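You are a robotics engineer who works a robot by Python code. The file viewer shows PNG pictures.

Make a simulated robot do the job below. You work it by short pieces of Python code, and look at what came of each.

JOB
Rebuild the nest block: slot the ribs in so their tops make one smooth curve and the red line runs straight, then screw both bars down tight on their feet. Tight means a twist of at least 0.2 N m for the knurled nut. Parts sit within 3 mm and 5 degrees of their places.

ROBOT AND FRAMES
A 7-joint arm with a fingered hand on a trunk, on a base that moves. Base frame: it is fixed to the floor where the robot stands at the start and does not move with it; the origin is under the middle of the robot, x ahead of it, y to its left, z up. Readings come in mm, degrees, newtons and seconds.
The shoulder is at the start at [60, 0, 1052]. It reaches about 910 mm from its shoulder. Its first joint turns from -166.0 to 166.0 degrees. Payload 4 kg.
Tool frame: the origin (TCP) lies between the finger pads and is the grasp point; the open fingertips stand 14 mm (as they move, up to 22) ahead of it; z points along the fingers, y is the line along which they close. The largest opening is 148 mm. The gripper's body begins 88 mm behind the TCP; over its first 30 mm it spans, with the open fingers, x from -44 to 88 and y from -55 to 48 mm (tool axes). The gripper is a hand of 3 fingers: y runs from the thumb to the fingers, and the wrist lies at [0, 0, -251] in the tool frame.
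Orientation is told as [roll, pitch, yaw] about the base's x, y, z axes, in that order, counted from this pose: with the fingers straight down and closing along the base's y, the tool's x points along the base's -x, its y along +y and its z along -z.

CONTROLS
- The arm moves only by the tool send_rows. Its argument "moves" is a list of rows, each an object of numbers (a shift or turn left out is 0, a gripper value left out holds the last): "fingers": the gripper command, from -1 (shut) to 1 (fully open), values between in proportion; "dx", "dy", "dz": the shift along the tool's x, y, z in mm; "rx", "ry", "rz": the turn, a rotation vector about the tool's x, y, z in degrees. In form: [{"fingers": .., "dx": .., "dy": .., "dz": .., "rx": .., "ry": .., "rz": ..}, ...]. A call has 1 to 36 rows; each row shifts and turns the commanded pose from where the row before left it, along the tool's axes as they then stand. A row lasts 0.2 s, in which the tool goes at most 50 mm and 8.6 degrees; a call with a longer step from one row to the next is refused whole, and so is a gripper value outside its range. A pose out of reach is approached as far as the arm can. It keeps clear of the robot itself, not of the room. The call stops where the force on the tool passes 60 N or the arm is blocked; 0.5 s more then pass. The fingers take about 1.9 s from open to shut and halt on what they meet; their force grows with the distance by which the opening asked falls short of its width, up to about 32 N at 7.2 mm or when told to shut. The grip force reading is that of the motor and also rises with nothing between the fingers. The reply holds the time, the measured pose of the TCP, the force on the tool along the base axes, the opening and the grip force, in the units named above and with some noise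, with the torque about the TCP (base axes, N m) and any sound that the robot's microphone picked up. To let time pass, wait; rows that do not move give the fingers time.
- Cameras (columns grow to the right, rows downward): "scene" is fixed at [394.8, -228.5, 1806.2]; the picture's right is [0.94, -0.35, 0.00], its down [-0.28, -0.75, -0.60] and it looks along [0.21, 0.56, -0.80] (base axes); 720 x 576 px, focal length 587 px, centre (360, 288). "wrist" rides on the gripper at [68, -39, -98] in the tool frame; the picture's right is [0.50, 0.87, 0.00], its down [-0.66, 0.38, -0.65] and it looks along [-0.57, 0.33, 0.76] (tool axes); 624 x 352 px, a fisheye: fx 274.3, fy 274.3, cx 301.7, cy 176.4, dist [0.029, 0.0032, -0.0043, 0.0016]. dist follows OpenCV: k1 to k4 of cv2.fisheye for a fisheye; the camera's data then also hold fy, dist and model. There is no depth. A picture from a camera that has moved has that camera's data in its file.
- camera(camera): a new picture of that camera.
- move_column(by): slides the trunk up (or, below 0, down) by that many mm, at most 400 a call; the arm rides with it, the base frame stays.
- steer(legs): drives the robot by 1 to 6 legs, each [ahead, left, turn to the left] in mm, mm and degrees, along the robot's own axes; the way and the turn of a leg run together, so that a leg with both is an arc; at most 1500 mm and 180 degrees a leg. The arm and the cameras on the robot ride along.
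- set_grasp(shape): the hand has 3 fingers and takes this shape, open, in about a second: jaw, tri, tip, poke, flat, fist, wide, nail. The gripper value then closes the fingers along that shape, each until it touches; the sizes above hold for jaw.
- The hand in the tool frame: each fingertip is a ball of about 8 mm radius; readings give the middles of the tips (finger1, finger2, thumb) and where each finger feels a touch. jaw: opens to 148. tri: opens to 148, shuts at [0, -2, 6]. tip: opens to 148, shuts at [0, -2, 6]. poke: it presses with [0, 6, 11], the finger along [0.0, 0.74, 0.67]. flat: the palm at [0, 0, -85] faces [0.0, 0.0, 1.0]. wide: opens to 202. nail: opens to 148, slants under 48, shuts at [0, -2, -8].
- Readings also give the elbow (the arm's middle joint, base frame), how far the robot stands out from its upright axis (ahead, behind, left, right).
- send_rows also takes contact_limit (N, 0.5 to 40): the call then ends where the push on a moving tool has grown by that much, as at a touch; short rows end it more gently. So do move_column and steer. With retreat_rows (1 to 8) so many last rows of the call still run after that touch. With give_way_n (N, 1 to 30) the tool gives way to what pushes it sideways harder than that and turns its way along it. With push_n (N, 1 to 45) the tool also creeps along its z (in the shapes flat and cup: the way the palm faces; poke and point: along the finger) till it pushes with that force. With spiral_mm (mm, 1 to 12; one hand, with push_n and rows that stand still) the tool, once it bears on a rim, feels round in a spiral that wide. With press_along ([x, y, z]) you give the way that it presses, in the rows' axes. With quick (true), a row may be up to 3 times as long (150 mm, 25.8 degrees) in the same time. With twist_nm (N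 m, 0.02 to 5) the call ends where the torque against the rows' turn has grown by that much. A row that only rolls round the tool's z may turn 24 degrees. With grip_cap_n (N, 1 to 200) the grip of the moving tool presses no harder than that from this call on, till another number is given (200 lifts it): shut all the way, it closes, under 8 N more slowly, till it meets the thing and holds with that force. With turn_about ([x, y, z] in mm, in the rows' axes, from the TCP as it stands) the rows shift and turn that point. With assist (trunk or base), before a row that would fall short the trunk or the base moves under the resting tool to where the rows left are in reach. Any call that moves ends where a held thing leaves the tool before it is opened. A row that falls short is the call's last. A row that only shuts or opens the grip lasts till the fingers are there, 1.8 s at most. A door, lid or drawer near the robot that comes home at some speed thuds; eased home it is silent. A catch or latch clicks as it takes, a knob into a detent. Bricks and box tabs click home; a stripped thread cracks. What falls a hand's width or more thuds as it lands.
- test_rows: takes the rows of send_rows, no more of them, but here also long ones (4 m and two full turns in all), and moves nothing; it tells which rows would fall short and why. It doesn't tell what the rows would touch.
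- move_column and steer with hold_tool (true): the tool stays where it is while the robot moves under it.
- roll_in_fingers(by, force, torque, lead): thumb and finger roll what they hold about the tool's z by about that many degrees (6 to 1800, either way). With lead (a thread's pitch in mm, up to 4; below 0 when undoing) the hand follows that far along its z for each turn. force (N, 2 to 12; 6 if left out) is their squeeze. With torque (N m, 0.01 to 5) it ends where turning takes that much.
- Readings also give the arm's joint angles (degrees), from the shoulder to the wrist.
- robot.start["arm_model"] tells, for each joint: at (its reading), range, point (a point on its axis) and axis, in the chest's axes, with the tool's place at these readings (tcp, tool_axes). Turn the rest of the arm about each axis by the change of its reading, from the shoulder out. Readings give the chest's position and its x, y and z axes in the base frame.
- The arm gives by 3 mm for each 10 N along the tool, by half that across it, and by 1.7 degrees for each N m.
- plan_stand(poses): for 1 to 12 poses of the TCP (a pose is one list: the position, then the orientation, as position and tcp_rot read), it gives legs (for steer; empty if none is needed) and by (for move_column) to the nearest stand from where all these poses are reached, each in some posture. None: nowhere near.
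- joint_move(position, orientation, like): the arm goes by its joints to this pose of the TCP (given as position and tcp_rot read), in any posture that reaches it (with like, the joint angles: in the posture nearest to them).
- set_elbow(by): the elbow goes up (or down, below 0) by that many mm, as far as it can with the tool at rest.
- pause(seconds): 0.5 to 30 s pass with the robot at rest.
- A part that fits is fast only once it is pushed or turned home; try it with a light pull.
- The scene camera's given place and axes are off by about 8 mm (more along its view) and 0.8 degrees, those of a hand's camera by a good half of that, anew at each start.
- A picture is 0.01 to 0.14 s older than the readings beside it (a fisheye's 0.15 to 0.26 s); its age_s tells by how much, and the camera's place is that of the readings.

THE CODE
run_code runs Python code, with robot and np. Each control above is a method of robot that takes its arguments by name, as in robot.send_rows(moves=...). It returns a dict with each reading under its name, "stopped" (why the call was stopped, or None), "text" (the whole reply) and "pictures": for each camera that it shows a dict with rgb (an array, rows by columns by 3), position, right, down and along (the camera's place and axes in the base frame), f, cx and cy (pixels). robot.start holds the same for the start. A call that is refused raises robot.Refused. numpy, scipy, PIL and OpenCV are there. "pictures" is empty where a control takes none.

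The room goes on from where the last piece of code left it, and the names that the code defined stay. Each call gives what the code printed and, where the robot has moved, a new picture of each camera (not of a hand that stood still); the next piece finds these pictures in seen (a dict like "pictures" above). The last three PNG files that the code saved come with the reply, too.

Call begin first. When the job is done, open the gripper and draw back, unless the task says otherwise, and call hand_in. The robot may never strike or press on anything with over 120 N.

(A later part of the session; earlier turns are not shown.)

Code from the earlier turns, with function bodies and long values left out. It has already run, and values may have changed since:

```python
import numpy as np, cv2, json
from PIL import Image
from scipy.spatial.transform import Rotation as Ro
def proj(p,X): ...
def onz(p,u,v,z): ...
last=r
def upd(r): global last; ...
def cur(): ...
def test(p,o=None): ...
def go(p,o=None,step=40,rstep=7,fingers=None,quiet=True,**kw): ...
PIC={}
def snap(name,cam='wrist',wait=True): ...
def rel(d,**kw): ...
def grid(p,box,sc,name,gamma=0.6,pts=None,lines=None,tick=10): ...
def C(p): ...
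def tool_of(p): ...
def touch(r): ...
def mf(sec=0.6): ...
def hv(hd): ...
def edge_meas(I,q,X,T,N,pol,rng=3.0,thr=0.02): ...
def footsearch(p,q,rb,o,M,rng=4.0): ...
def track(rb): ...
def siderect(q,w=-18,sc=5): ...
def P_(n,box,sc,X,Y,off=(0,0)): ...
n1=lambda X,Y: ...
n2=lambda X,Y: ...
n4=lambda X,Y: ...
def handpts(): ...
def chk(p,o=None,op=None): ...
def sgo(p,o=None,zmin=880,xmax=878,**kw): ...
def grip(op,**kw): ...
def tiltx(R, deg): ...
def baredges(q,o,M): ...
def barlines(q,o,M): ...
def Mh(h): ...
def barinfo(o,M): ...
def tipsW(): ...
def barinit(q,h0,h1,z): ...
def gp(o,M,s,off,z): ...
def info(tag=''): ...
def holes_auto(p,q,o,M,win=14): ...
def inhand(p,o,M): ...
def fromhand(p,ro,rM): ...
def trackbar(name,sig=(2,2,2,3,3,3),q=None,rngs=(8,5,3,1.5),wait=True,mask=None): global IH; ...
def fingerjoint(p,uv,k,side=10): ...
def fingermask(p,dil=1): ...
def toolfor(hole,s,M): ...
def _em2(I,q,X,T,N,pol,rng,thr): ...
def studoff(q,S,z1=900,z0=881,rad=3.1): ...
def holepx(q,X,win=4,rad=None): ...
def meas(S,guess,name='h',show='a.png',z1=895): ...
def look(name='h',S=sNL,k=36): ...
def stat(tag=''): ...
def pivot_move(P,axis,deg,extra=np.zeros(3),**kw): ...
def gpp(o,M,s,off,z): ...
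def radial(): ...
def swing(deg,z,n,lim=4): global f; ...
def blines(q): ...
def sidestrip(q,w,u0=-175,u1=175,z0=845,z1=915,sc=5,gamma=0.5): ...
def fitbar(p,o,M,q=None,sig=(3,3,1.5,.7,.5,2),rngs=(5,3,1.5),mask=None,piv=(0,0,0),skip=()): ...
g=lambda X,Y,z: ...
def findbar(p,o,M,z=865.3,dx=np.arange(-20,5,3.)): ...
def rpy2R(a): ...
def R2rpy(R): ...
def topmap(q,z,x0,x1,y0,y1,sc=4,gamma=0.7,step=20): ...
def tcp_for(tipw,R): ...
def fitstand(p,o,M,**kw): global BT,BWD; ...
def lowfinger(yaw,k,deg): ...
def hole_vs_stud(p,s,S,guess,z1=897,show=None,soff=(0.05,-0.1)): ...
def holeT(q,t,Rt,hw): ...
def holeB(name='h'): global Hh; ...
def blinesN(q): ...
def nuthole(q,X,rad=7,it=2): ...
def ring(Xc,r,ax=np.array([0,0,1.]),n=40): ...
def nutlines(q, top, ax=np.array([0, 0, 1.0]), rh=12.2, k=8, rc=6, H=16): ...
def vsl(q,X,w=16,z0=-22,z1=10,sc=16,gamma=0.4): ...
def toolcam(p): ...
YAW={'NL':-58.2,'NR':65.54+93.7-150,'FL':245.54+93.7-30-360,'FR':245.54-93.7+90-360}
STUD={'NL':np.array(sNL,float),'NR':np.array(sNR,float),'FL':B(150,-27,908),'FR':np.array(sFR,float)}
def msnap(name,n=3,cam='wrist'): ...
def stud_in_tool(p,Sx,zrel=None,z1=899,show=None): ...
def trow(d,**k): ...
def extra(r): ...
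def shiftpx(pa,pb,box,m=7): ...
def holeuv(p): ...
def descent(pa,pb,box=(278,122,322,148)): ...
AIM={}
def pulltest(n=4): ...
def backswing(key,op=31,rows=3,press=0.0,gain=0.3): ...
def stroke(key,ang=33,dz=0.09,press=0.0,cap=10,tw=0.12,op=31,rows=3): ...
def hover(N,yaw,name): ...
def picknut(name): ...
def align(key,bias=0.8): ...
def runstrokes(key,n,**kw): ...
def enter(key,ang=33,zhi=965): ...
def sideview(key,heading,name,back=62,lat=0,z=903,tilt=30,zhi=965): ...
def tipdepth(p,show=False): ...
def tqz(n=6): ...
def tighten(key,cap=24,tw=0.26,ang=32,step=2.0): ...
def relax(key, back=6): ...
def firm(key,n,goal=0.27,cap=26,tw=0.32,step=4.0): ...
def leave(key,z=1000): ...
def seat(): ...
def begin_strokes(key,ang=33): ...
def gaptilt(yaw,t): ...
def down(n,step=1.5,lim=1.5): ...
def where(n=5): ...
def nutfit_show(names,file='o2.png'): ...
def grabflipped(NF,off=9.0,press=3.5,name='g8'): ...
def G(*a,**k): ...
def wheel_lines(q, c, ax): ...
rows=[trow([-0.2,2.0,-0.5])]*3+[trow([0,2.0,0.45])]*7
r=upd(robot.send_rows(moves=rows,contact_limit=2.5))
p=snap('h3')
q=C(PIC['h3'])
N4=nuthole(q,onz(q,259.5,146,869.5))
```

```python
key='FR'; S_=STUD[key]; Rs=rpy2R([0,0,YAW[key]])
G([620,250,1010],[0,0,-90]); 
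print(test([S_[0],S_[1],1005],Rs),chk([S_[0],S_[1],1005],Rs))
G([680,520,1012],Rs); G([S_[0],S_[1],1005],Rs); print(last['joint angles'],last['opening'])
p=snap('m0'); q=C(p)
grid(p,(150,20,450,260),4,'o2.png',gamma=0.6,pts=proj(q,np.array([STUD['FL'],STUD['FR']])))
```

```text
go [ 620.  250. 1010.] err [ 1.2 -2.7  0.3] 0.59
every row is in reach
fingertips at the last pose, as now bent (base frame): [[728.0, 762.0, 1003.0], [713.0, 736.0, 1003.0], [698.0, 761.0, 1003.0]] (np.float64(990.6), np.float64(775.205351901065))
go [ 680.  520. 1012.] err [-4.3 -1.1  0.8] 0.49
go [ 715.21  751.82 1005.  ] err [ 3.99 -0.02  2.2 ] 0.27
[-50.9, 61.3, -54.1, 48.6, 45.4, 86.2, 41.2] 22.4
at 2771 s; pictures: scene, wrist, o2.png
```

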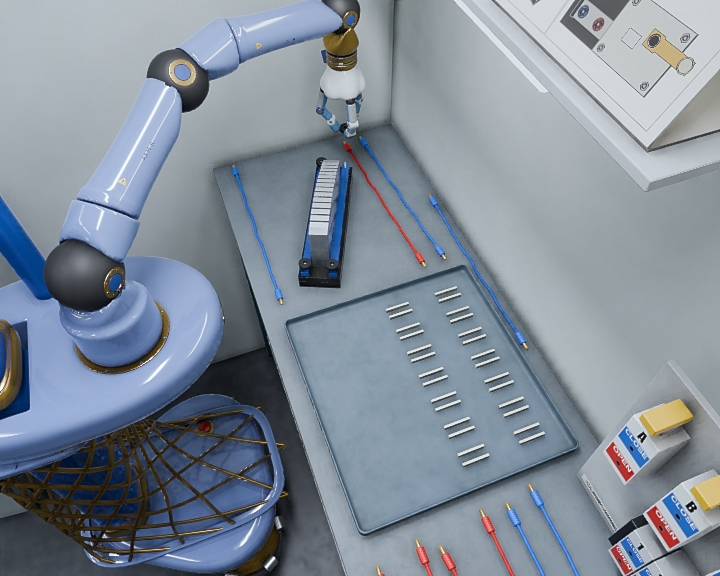

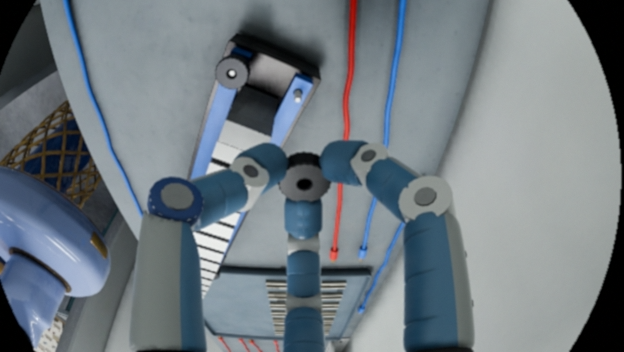

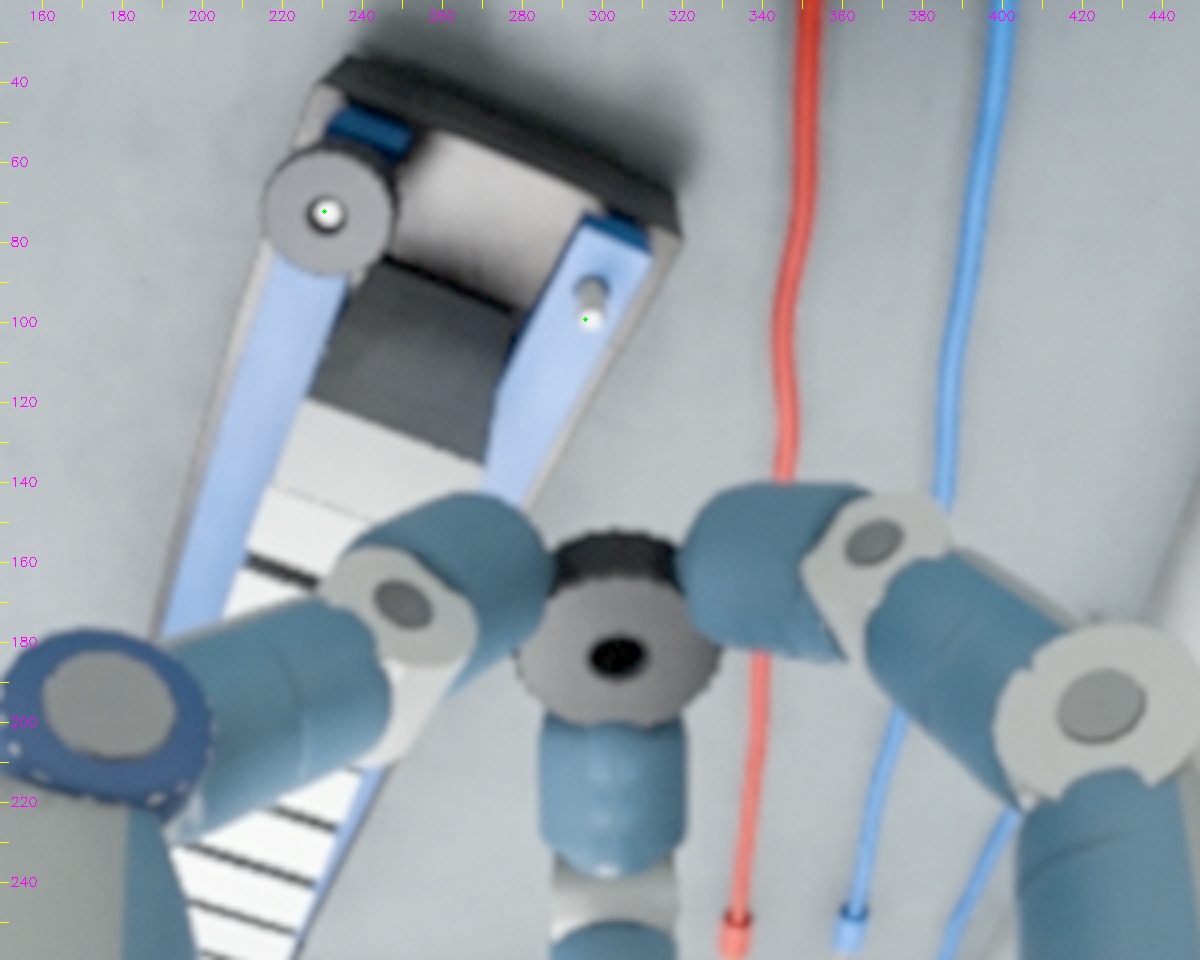

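```python
print(nuthole(toolcam(PIC['m0']),(0,0,0)),last['fingertips'],touch(last))
upd(robot.send_rows(moves=[dict(fingers=-1)],grip_cap_n=12))
G([S_[0],S_[1],962],Rs,step=10,contact_limit=3); G([S_[0],S_[1],934],Rs,step=7,contact_limit=3)
p=snap('al'); print(nuthole(toolcam(p),(0,0,0)),last['fingertips'],touch(last),last['opening'])
e,d,sc=stud_in_tool(p,S_,z1=901,show='o1.png'); print(e,last['position'],sc)
Image.fromarray(np.hstack([grid(PIC[n],(262,135,342,225),7,None,gamma=0.6) for n in('k6b','m0','al')])).save('o2.png')
```

```text
[1.66 0.34 0.  ] [[15.3, 9.1, 4.5], [-15.2, 9.0, 5.2], [-0.2, -17.1, 5.4]] ['mean force: [-0.09, -0.21, -0.28]', 'touch: [[10.9, 6.4, 4.8], [-11.2, 5.6, 4.9], [-1.0, -11.4, 4.8]]']
go [715.21 751.82 962.  ] err [-1.41  2.68 -3.2 ] 0.41
[ 1.8  -0.17  0.  ] [[16.0, 7.7, 4.0], [-14.3, 9.2, 5.7], [0.5, -17.1, 5.2]] ['mean force: [-0.12, -0.05, -0.21]', 'touch: [[10.8, 7.4, 5.7], [-11.3, 5.7, 6.0], [0.6, -12.1, 4.4]]'] 21.7
[  1.18   2.12 -40.6 ] [717.0, 752.4, 935.4] 0.5910932372119678
at 2775 s; pictures: scene, wrist, o1.png, o2.png
```

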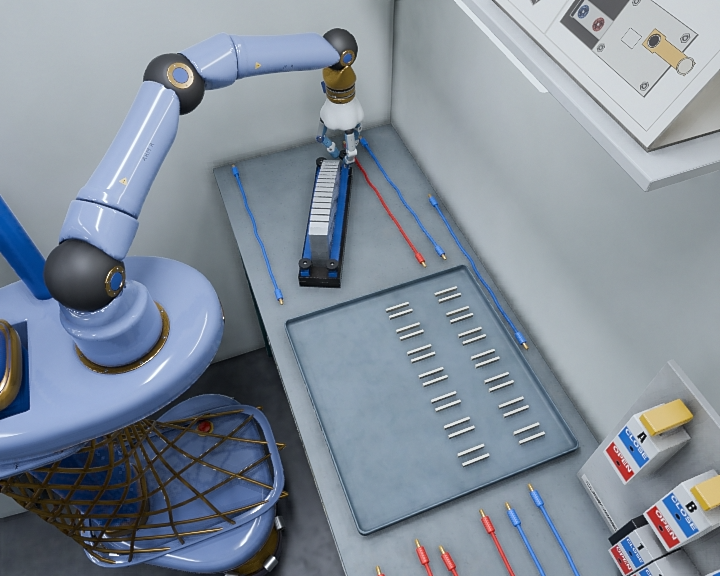

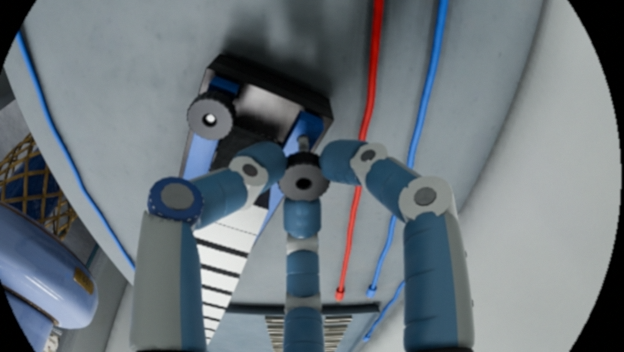

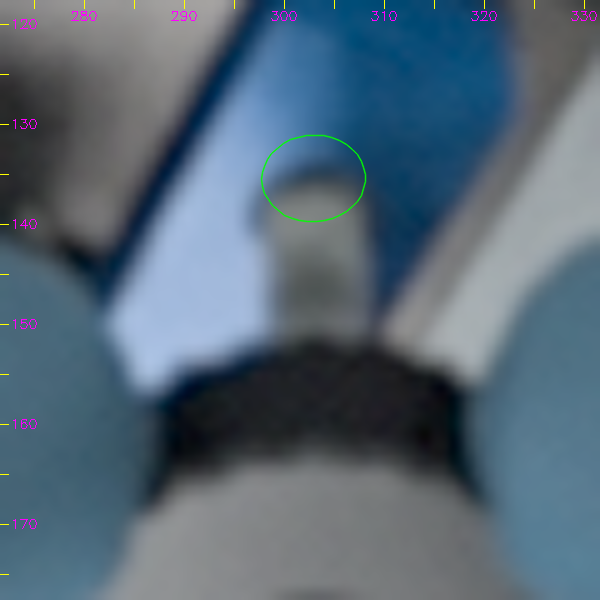

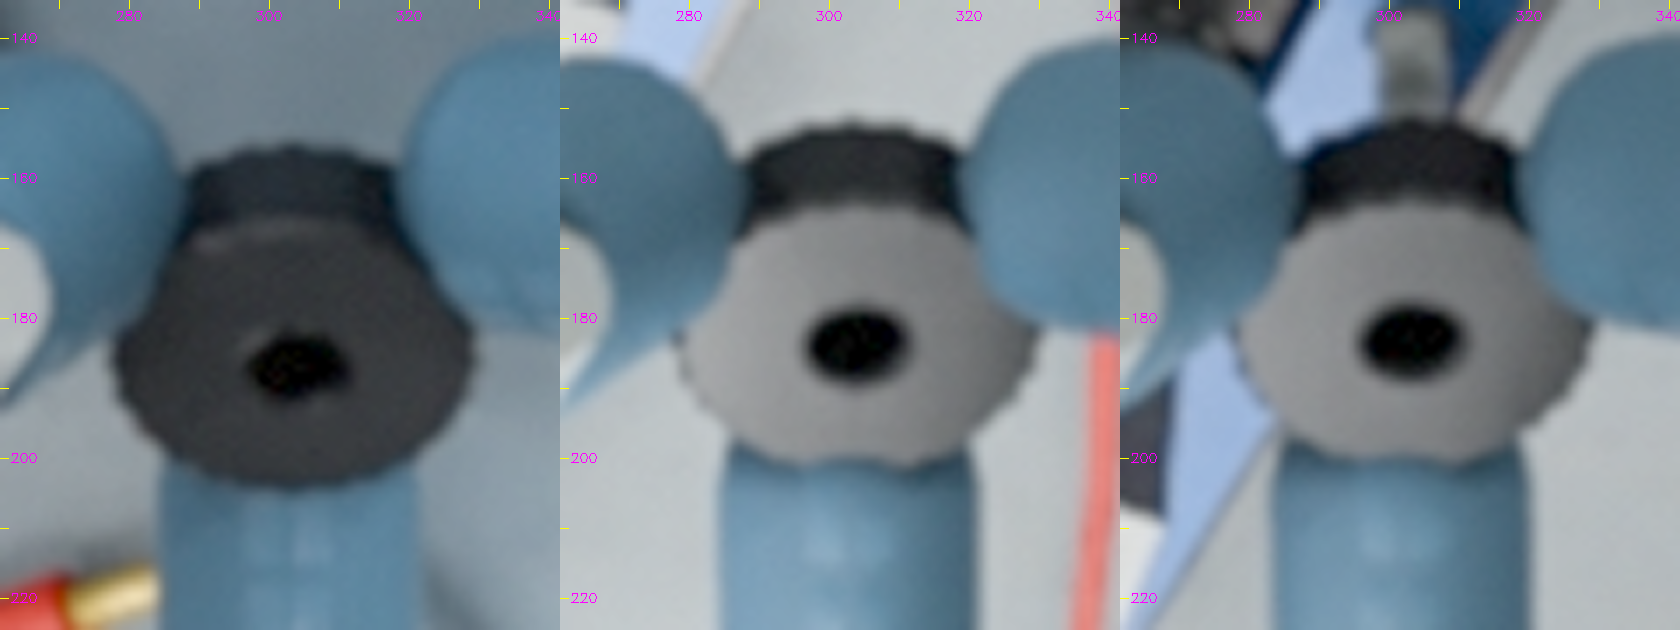

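```python
p=PIC['al']; q=C(p); t,Rt=tool_of(p); tz=0.5*(t[2]+p['tcp'][2])
X=onz(q,303.7,139.7,893+(t[2]-tz)); e=X-t-Rt@np.array([0.3,0.5,18]); e[:2]+=0.6*hv(YAW['FR']+30)[:2]; print(e)
r=rel([e[0]*0.8,e[1]*0.8,-3],contact_limit=2); print(r['position'])
p=snap('al2'); q=C(p); t,Rt=tool_of(p)
grid(p,(275,122,335,182),10,'o1.png',gamma=0.6,tick=5,lines=[proj(q,ring(t+Rt@np.array([0.3,0.5,0.5*(t[2]+p['tcp'][2])-893]),3.1))])
```

```text
[  1.04  -1.57 -24.11]
[716.6, 751.0, 934.3]
at 2776 s; pictures: scene, wrist, o1.png
```

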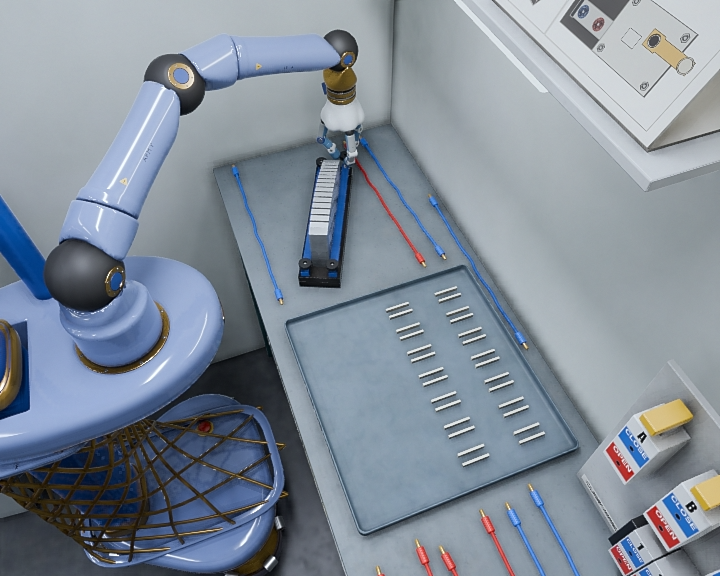

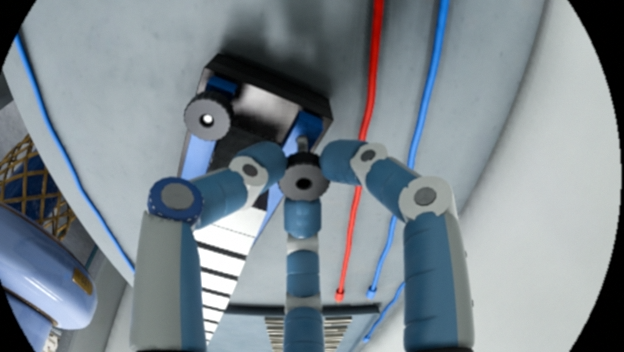

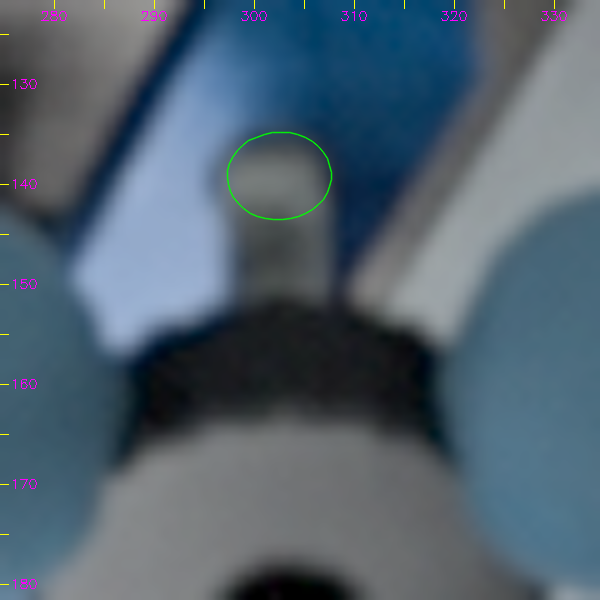

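```python
rel([0,-0.8,-3],contact_limit=2)
r=upd(robot.send_rows(moves=[dict(dz=1.2)]*18,contact_limit=2)); print(r['stopped'],r['position'],r['force'])
if r['position'][2]>920:
    r=upd(robot.send_rows(moves=[dict(dz=1.2)]*11,contact_limit=3.5)); print(r['stopped'],r['position'],r['force'])
f=stat('seated'); print(touch(last))
p=snap('se'); print(nuthole(toolcam(p),(0,0,0))); grid(p,(232,115,372,265),5,'o2.png',gamma=0.6)
```

```text
stopped in row 7: the force on the tool changed by as much as was asked; the commanded pose now lies on the row's line, as far along as the tool got [715.6, 750.0, 924.6] [-0.5, 0.0, -0.6]
stopped in row 8: the force on the tool changed by as much as was asked; the commanded pose now lies on the row's line, as far along as the tool got [715.9, 750.6, 917.1] [1.4, 2.3, -0.8]
seated F [-0.46  2.68 -0.86] tq [0.01, 0.01, 0.01] [716.1, 750.5, 917.3] gf 11.9
['mean force: [-0.46, 2.68, -0.86]', 'touch: [[12.2, 6.1, 4.5], [-10.2, 5.3, 5.9], [0.0, -13.0, 4.8]]']
[ 2.48 -1.01  0.  ]
at 2782 s; pictures: scene, wrist, o2.png
```

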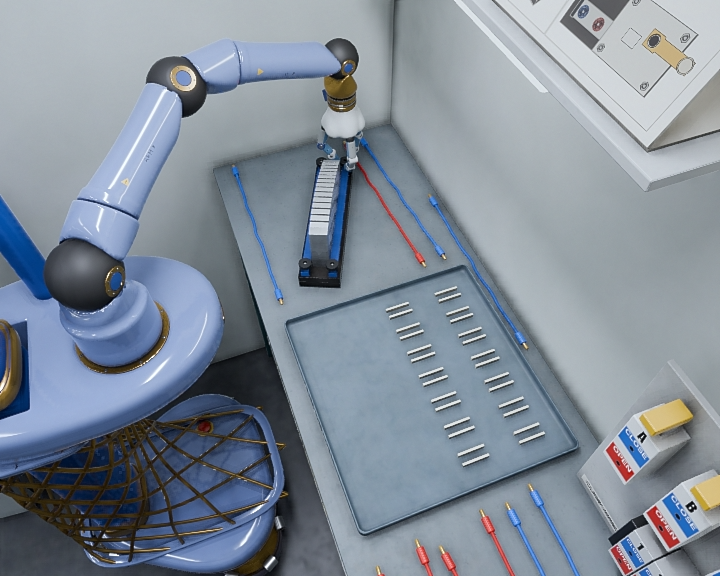

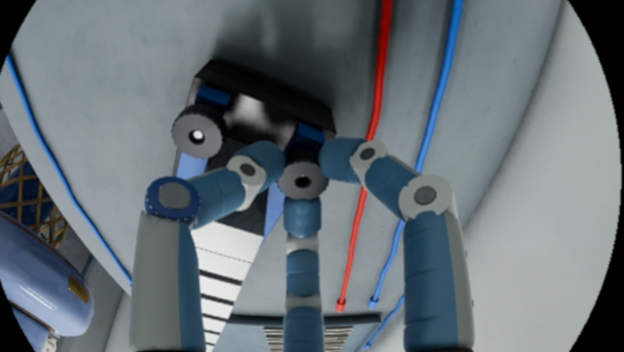

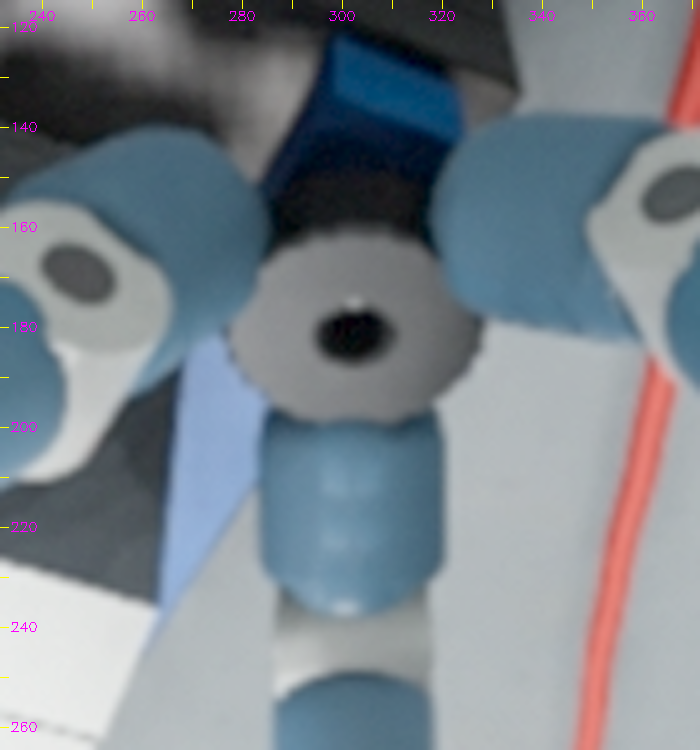

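```python
f=mf(0.6); rel(np.clip(f*0.3,-1.2,1.2)); grip(40); rel([0,0.3,-3]); 
if begin_strokes('FR'):
    upd(robot.send_rows(moves=[dict(fingers=-1)],grip_cap_n=10)); info('closed'); p=snap('c0'); print(nuthole(toolcam(p),(0,0,0)),last['force'])
    grip(31)
    Image.fromarray(np.hstack([grid(PIC[n],(232,115,372,265),5,None,gamma=0.6) for n in('refFR','c0')])).save('o1.png')
```

```text
open op 33.7 gf 0.1 [[21.8, 12.9, 5.4], [-20.6, 12.8, 5.7], [-0.1, -24.4, 6.5]] ['mean force: [-0.16, 0.21, -0.44]'] tq [0.02, -0.02, 0.0] [716.4, 749.9, 913.7]
None [716.2, 749.7, 913.8] [0.4, 0.3, -135.7] []
None [715.5, 750.2, 914.2] [0.3, 0.3, -101.5] []
hole [0.16 1.81 0.  ] [715.5, 750.0, 914.2]
closed op 22.9 gf 8.8 [[17.0, 9.8, 6.2], [-15.6, 9.1, 5.9], [-0.6, -17.6, 5.1]] ['mean force: [0.23, -0.33, 0.02]', 'touch: [[12.3, 7.5, 6.1], [-10.4, 7.6, 5.3], [1.0, -12.4, 4.9]]'] tq [0.02, 0.03, 0.0] [715.6, 749.9, 913.8]
[0.05 1.97 0.  ] [-0.3, -1.5, -0.2]
at 2796 s; pictures: scene, wrist, o1.png
```

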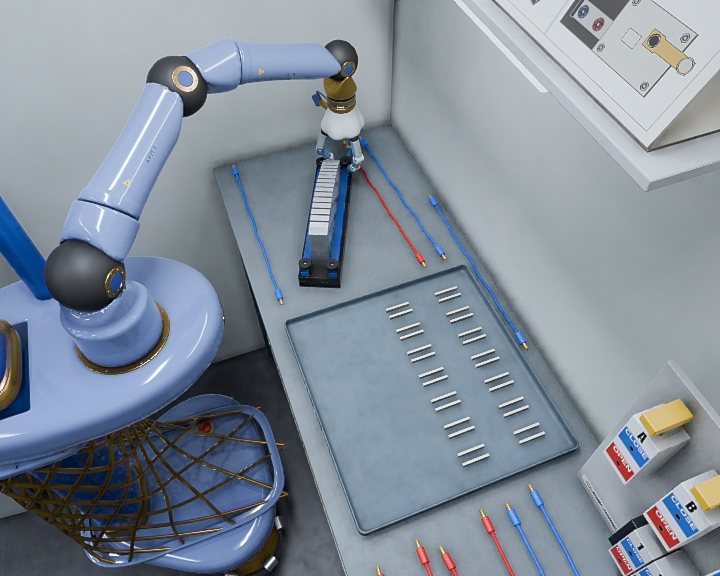

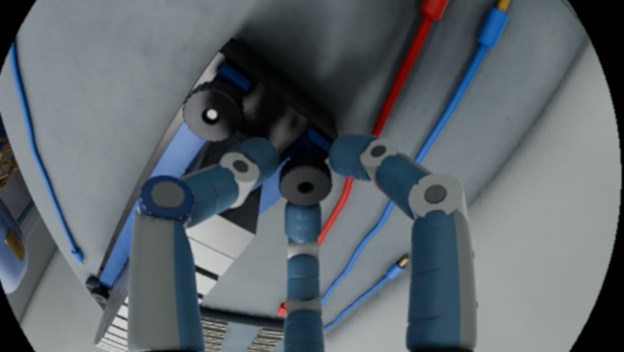

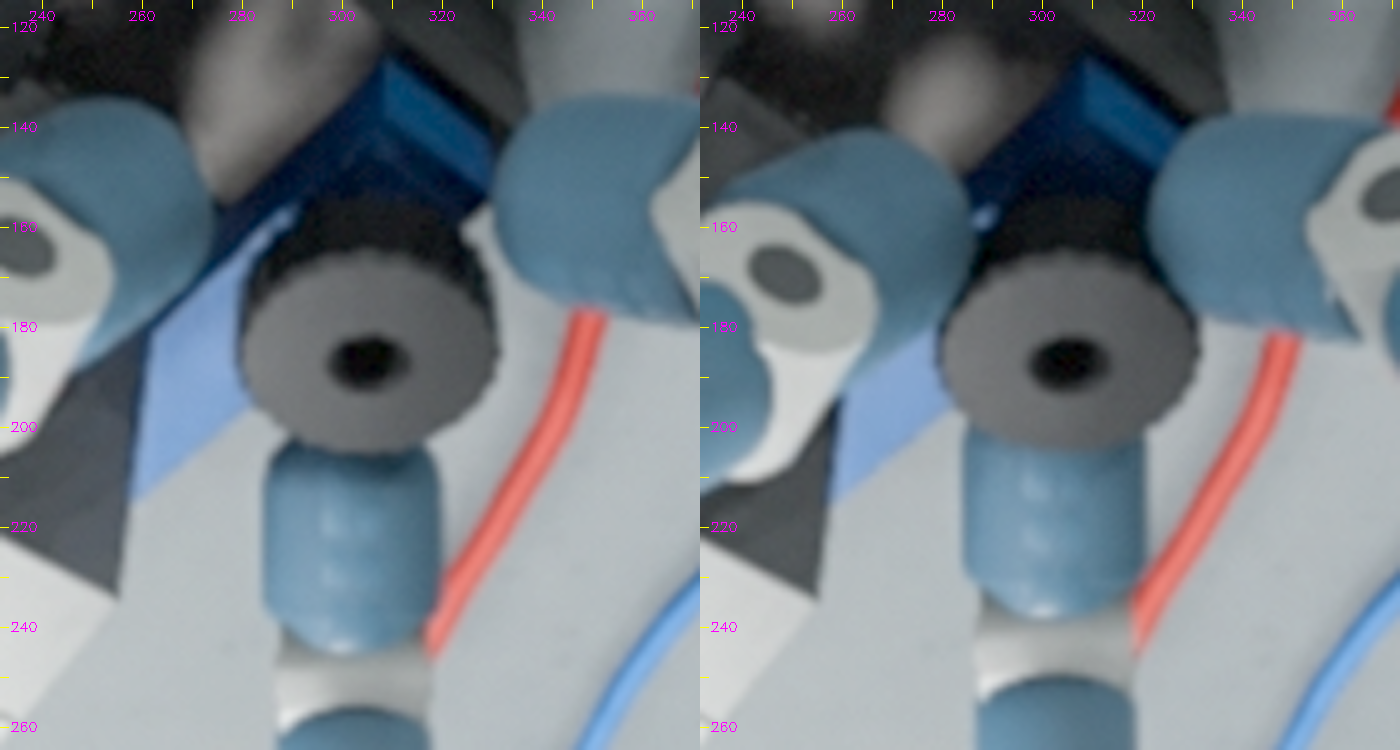

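```python
AIM['FR']=dict(p=np.array([716.5,750.6,913.9]),R=rpy2R([0,0,YAW['FR']+16.5]),turn=0.,zmin=911.2)
rel([0.8,0.5,0])
o=runstrokes('FR',6,press=0.3)
if not o['stop'] and last['gripper_force']<3:
    f=pulltest(); grip(31)
    if f<-1.8: o=runstrokes('FR',8)
p=snap('m50'); print(tipdepth(p))
Image.fromarray(np.hstack([grid(PIC[n],(232,115,372,265),5,None,gamma=0.6) for n in('refFR','m50')])).save('o1.png')
```

```text
0 33.4 op 22.9 F [-1.7, -3.2, -0.6] tq 0.06 [715.9, 750.4, 913.0]   
1 33.1 op 23.7 F [1.8, 1.6, -0.4] tq 0.01 [714.3, 750.0, 912.9]   
2 33.2 op 22.2 F [-1.9, -1.5, -0.2] tq 0.03 [717.3, 751.5, 913.0]   
3 33.1 op 22.3 F [-0.2, -1.5, -0.2] tq 0.0 [717.2, 751.6, 911.8]   
4 32.7 op 22.4 F [-1.3, 0.0, -1.5] tq 0.04 [717.1, 750.9, 913.3]   
5 33.2 op 19.7 F [-1.3, -1.6, -0.8] tq -0.02 [716.3, 750.3, 914.4]   
turned 199 wall 66
pull [(-0.07, 913.8), (-0.68, 914.1), (-3.26, 913.8)] [715.8, 751.6, 913.6] [0.2, 2.4, -1.5]
0 33.2 op 22.9 F [-2.0, 0.5, -0.2] tq 0.07 [715.7, 751.3, 913.3]   
1 33.1 op 19.6 F [-1.7, -0.5, -0.5] tq 0.02 [716.7, 750.6, 913.5]   
2 33.2 op 19.3 F [-4.9, -0.4, -0.1] tq 0.02 [717.0, 749.0, 912.5]   
3 32.8 op 20.7 F [-2.9, 0.1, 0.1] tq 0.02 [716.9, 750.9, 913.2]   
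4 32.9 op 21.6 F [-1.5, -3.3, -0.5] tq 0.04 [716.2, 750.7, 913.2]   
5 32.9 op 21.9 F [-1.1, -0.3, 0.6] tq 0.01 [717.3, 750.6, 914.0]   
6 33.1 op 22.9 F [-1.1, 0.5, -0.2] tq -0.04 [716.6, 750.8, 913.4]   
7 33.0 op 22.3 F [-2.1, -0.4, 0.2] tq 0.0 [716.1, 750.6, 913.0]   
turned 463 wall 82
{'bright': np.float64(2.8), 'dark': np.float64(9.7), 'peak': 81, 'top': 61}
at 2868 s; pictures: scene, wrist, o1.png
```

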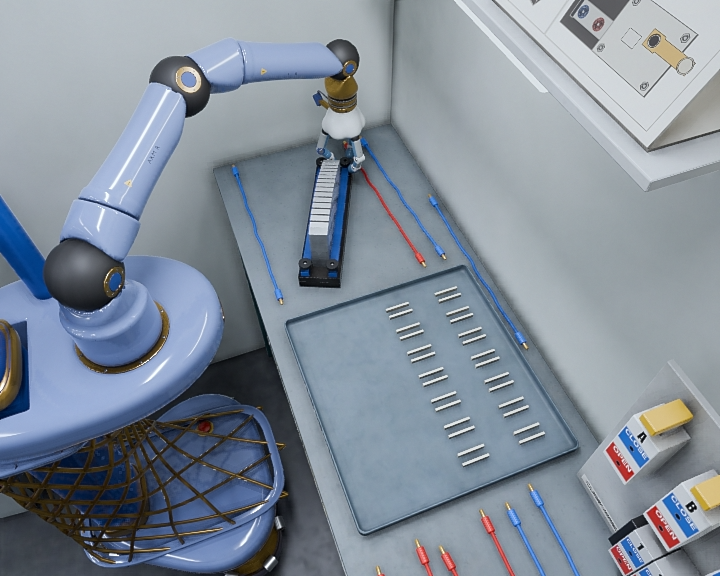

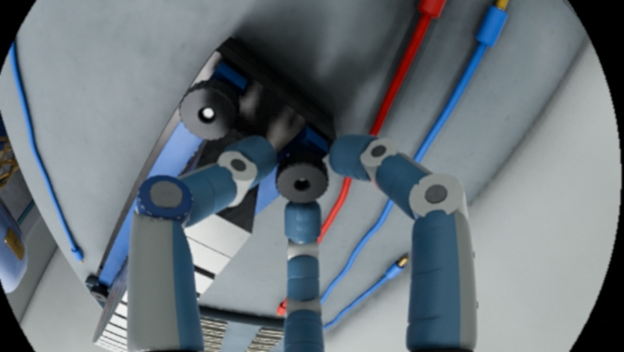

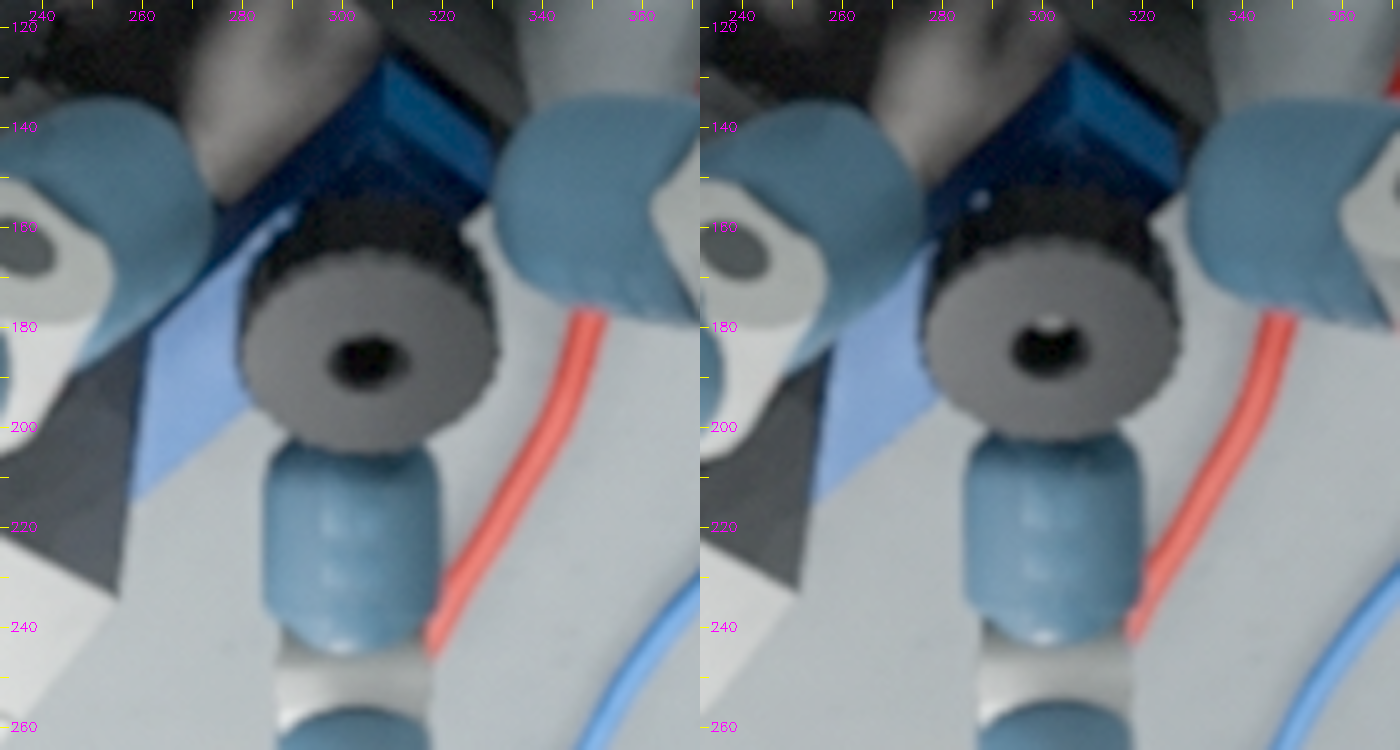

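```python
AIM['FR']['p'][:2]=[716.1,750.5]
o=runstrokes('FR',16)
p=snap('m51'); print(tipdepth(p))
```

```text
0 33.0 op 22.2 F [-1.4, -0.4, 0.6] tq 0.01 [716.6, 749.4, 912.5]   
1 33.1 op 22.1 F [0.7, 2.1, 0.1] tq 0.04 [716.8, 752.0, 911.8]   
2 33.1 op 21.8 F [-0.9, -1.6, 1.1] tq 0.01 [716.4, 750.5, 913.6]   
3 33.1 op 20.8 F [-0.4, 0.5, -0.7] tq 0.01 [716.8, 750.9, 913.3]   
4 32.9 op 20.5 F [-1.9, 1.3, -0.2] tq 0.0 [715.4, 752.5, 913.1]   
5 33.0 op 21.9 F [0.1, -0.2, 0.0] tq 0.03 [716.4, 751.2, 910.5]   
6 33.1 op 20.2 F [-2.5, -0.9, 0.1] tq 0.04 [715.5, 750.0, 913.6]   
7 32.9 op 22.0 F [-0.7, -0.3, 0.1] tq 0.03 [716.5, 750.1, 912.4]   
8 32.8 op 19.7 F [-2.1, 2.3, 0.6] tq 0.05 [715.8, 749.8, 911.7]   
9 32.8 op 20.0 F [-0.5, 0.2, -1.0] tq 0.0 [715.8, 750.1, 911.8]   
10 32.9 op 19.8 F [-0.5, -0.5, 0.2] tq 0.02 [716.5, 750.2, 912.6]   
11 32.9 op 19.9 F [-3.9, 0.2, 0.9] tq 0.04 [716.1, 752.0, 912.5]   
12 32.9 op 20.7 F [-1.1, 0.5, 0.8] tq 0.03 [715.7, 751.0, 911.1]   
13 33.2 op 18.9 F [-3.0, 1.3, 0.2] tq 0.04 [716.4, 751.0, 913.3]   
14 32.8 op 22.0 F [-1.5, 1.0, 0.8] tq 0.0 [715.0, 749.6, 909.4]   
15 32.7 op 23.3 F [-0.5, -1.9, -0.1] tq 0.0 [715.8, 750.0, 912.1]   
turned 990 wall 166
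{'bright': np.float64(4.1), 'dark': np.float64(8.1), 'peak': 144, 'top': 59}
at 2938 s; pictures: scene, wrist
```

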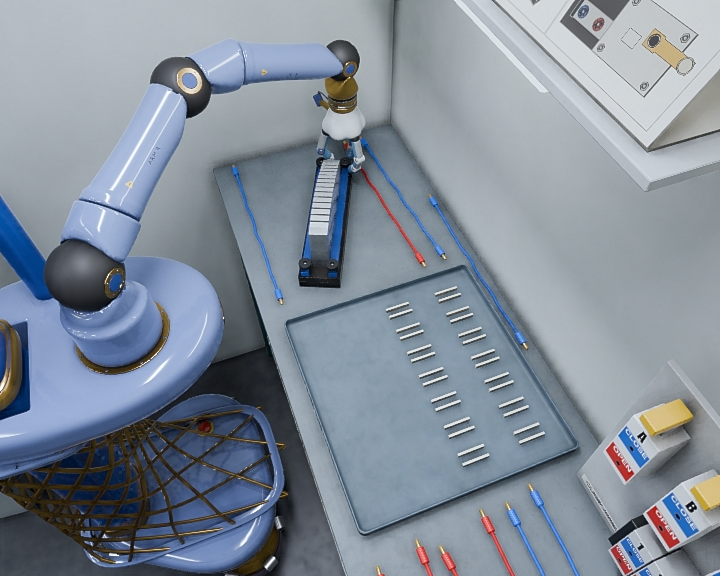

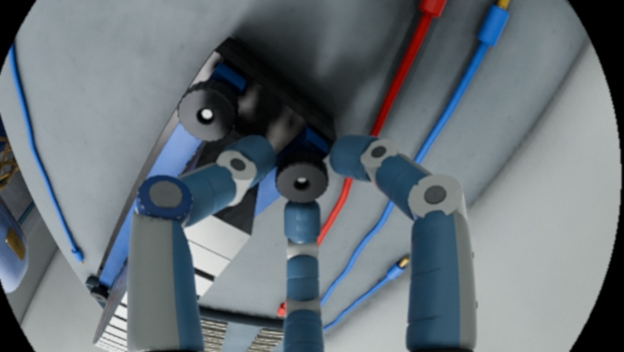

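```python
if not o['stop'] and last['gripper_force']<3:
    o=runstrokes('FR',15)
p=snap('m52'); print(tipdepth(p))
Image.fromarray(np.hstack([grid(PIC[n],(232,115,372,265),5,None,gamma=0.6) for n in('m51','m52')])).save('o1.png')
```

```text
0 32.9 op 20.0 F [-1.6, 0.0, 0.2] tq 0.0 [716.5, 749.7, 911.7]   
1 33.1 op 21.1 F [-1.5, -1.6, 0.3] tq 0.03 [716.4, 751.3, 911.7]   
2 33.2 op 19.5 F [-1.1, -0.5, 0.6] tq 0.02 [716.0, 750.3, 912.2]   
3 32.7 op 22.2 F [-0.9, 1.2, 0.2] tq 0.05 [715.4, 750.8, 910.8]   
4 33.2 op 21.3 F [-1.8, -0.8, 0.0] tq 0.0 [716.9, 749.7, 911.8]   
5 33.1 op 20.9 F [-0.6, 0.8, -0.4] tq -0.01 [717.4, 751.8, 911.1]   
6 33.2 op 21.6 F [-0.9, 0.3, 0.3] tq 0.02 [715.2, 750.4, 911.5]   
7 32.9 op 20.1 F [-2.2, 0.0, 0.1] tq 0.02 [716.4, 750.1, 911.1]   
8 33.1 op 22.6 F [-1.5, -0.7, 0.4] tq 0.03 [715.3, 750.8, 913.0]   
9 33.1 op 22.0 F [-0.8, -1.5, -0.1] tq 0.01 [717.1, 750.4, 911.0]   
10 33.0 op 23.4 F [0.7, 1.1, 0.2] tq 0.05 [715.7, 751.4, 910.6]   
11 32.7 op 21.3 F [-1.2, 2.7, -0.8] tq 0.02 [715.6, 749.3, 911.1]   
12 33.2 op 20.3 F [-0.9, 1.3, 0.2] tq 0.03 [717.1, 750.6, 912.9]   
13 33.2 op 18.4 F [-1.0, 2.0, -0.2] tq -0.02 [715.5, 751.0, 910.4]   
14 33.0 op 21.0 F [-1.9, 0.5, -0.2] tq 0.03 [715.1, 749.5, 910.0]   
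turned 1486 wall 172
{'bright': np.float64(6.0), 'dark': np.float64(6.2), 'peak': 168, 'top': 64}
at 3004 s; pictures: scene, wrist, o1.png
```

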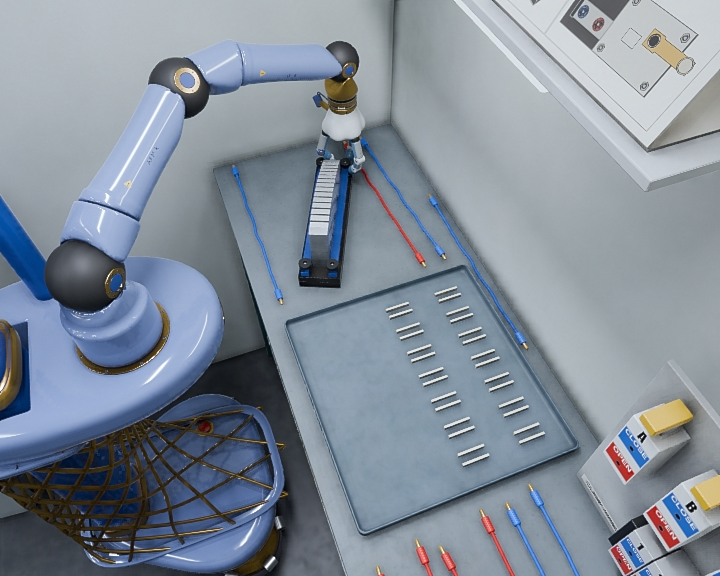

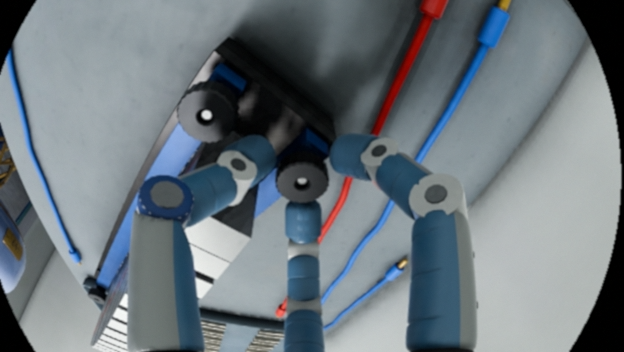

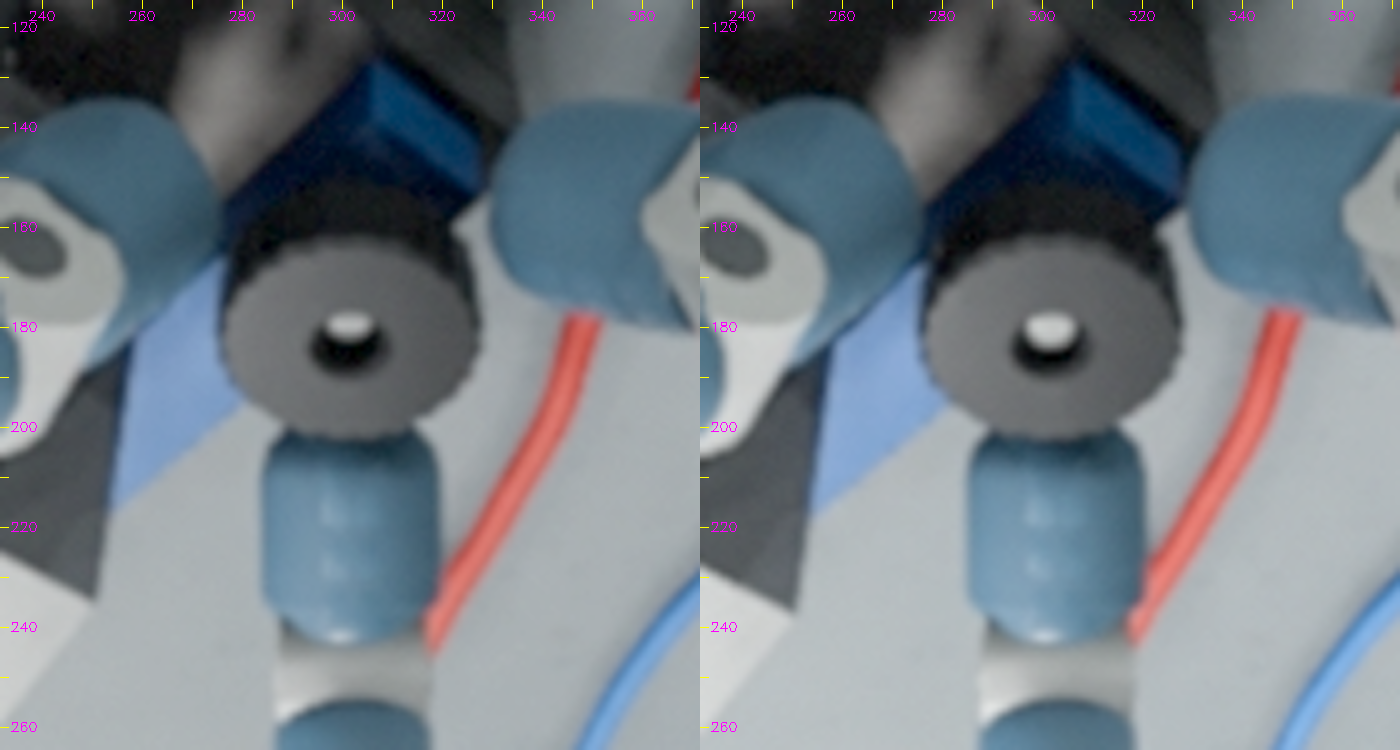

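```python
o=runstrokes('FR',4)
p=snap('m53'); print(tipdepth(p))
leave('FR',z=985)
AIM['FL']['p'][2]=911.0
sgo([690,763,990],[0,0,-85],zmin=965)
enter('FL',zhi=985)
grid(PIC['en'],(232,115,372,265),5,'o1.png',gamma=0.6); print(tipdepth(PIC['en']))
```

```text
0 33.2 op 20.0 F [-3.6, 0.1, -0.5] tq 0.06 [716.4, 750.5, 912.1]   
1 33.1 op 20.8 F [-2.8, 0.2, -0.2] tq 0.03 [716.7, 749.3, 911.7]   
2 33.1 op 21.2 F [-2.8, -1.2, 0.6] tq 0.0 [716.5, 751.1, 911.7]   
3 33.1 op 21.0 F [0.0, -1.4, -1.0] tq 0.02 [715.9, 751.3, 911.6]   
turned 1618 wall 49
{'bright': np.float64(6.6), 'dark': np.float64(5.5), 'peak': 188, 'top': 69}
go [716.7 750.4 985. ] err [-2.9  0.7 -2.3] 0.23
go [690. 763. 990.] err [ 2.2 -1.5  1.6] 0.4
None [667.5, 773.7, 912.6] [-0.4, 0.1, -34.2] []
hole [-1.7   1.88  2.  ] [666.4, 773.0, 912.5]
{'bright': np.float64(6.4), 'dark': np.float64(3.8), 'peak': 77, 'top': 29}
at 3038 s; pictures: scene, wrist, o1.png
```

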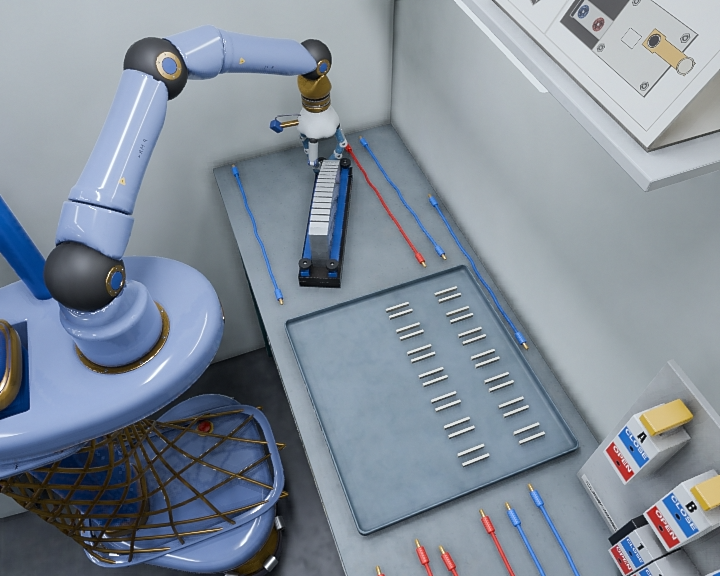

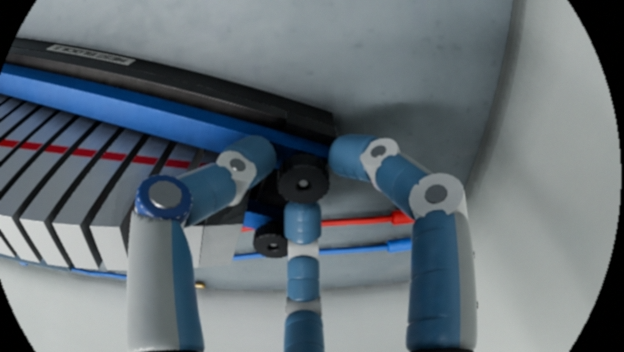

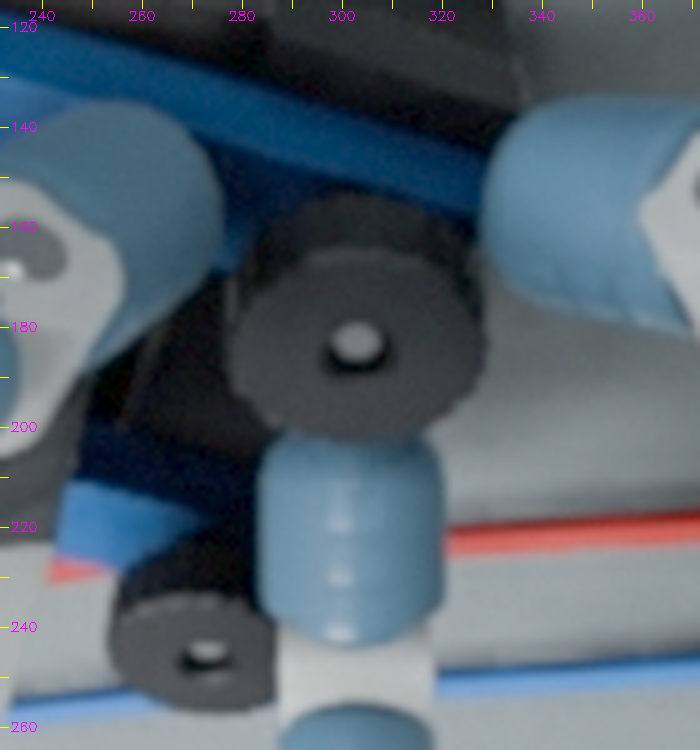

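```python
def snug(key,goal=0.27,cap=18,step=5,nstep=6,nstrokes=3):
    A=AIM[key]
    for k in range(nstrokes):
        upd(robot.pause(seconds=0.5)); e=A['p']-cur()[0]
        if np.linalg.norm(e)>1.6: rel(np.clip(e*0.6,-2,2))
        upd(robot.send_rows(moves=[dict(fingers=-1)],grip_cap_n=cap)); upd(robot.pause(seconds=1.5)); y0=cur()[1]
        print('closed',last['position'],last['gripper_force'],last['fingertips'],last['force'],last['torque'][2])
        done=False; log=[]
        for i in range(nstep):
            r2=upd(robot.send_rows(moves=[dict(rz=step/3)]*3,twist_nm=0.3)); ex=extra(r2)
            v=[r2['torque'][2]]+[upd(robot.pause(seconds=0.5))['torque'][2] for _ in range(2)]
            d=np.degrees(Ro.from_matrix(y0.T@cur()[1]).as_rotvec()[2])
            print('  ',round(d,1),v,last['force'],last['gripper_force'],ex or '')
            if np.mean(v)>=goal or r2['stopped']: done=True; break
            if np.linalg.norm(last['force'])>7 or last['opening']<17: print('guard'); done=True; break
        A['turn']+=d; print('  ',last['position'],last['fingertips'],touch(last)[1:])
        grip(42); upd(robot.pause(seconds=0.6)); 
        if touch(last)[1:]: print('still touching',touch(last))
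        grip(33); b=backswing(key,op=33,gain=0.4)
        if b[2]: print('touch on backswing',b); return
        if done: break
    print('total',round(A['turn']))
snug('FL')
p=snap('m54'); print(tipdepth(p))
```

```text
closed [667.0, 772.2, 908.5] 18.6 [[16.6, 9.4, 5.3], [-15.2, 9.1, 5.3], [0.5, -17.3, 5.1]] [-0.1, 0.1, 0.7] 0.05
   4.6 [0.13, 0.14, 0.14] [-0.2, -0.5, -0.3] 18.1 
   9.6 [0.2, 0.24, 0.16] [-0.8, -2.5, -2.1] 17.9 
   14.5 [0.14, 0.18, 0.14] [-1.9, -4.4, 0.5] 17.7 
   19.6 [0.11, 0.1, 0.17] [-2.3, -2.9, 1.5] 17.9 
   25.1 [0.04, 0.11, 0.09] [4.0, -12.6, 2.0] 17.9 
guard
   [670.4, 767.6, 910.3] [[-6.6, 11.2, -5.7], [-10.1, -1.2, 1.4], [0.2, -14.8, 4.5]] ['touch: [[-4.6, 8.3, 0.6], [-6.8, 1.0, 2.4], [2.1, -10.1, 5.3]]']
still touching ['mean force: [-5.11, -2.77, 6.2]', 'touch: [-, [-31.0, 22.2, 3.9], -]']
total 1808
{'bright': np.float64(6.5), 'dark': np.float64(3.4), 'peak': 85, 'top': 33}
at 3058 s; pictures: scene, wrist
```

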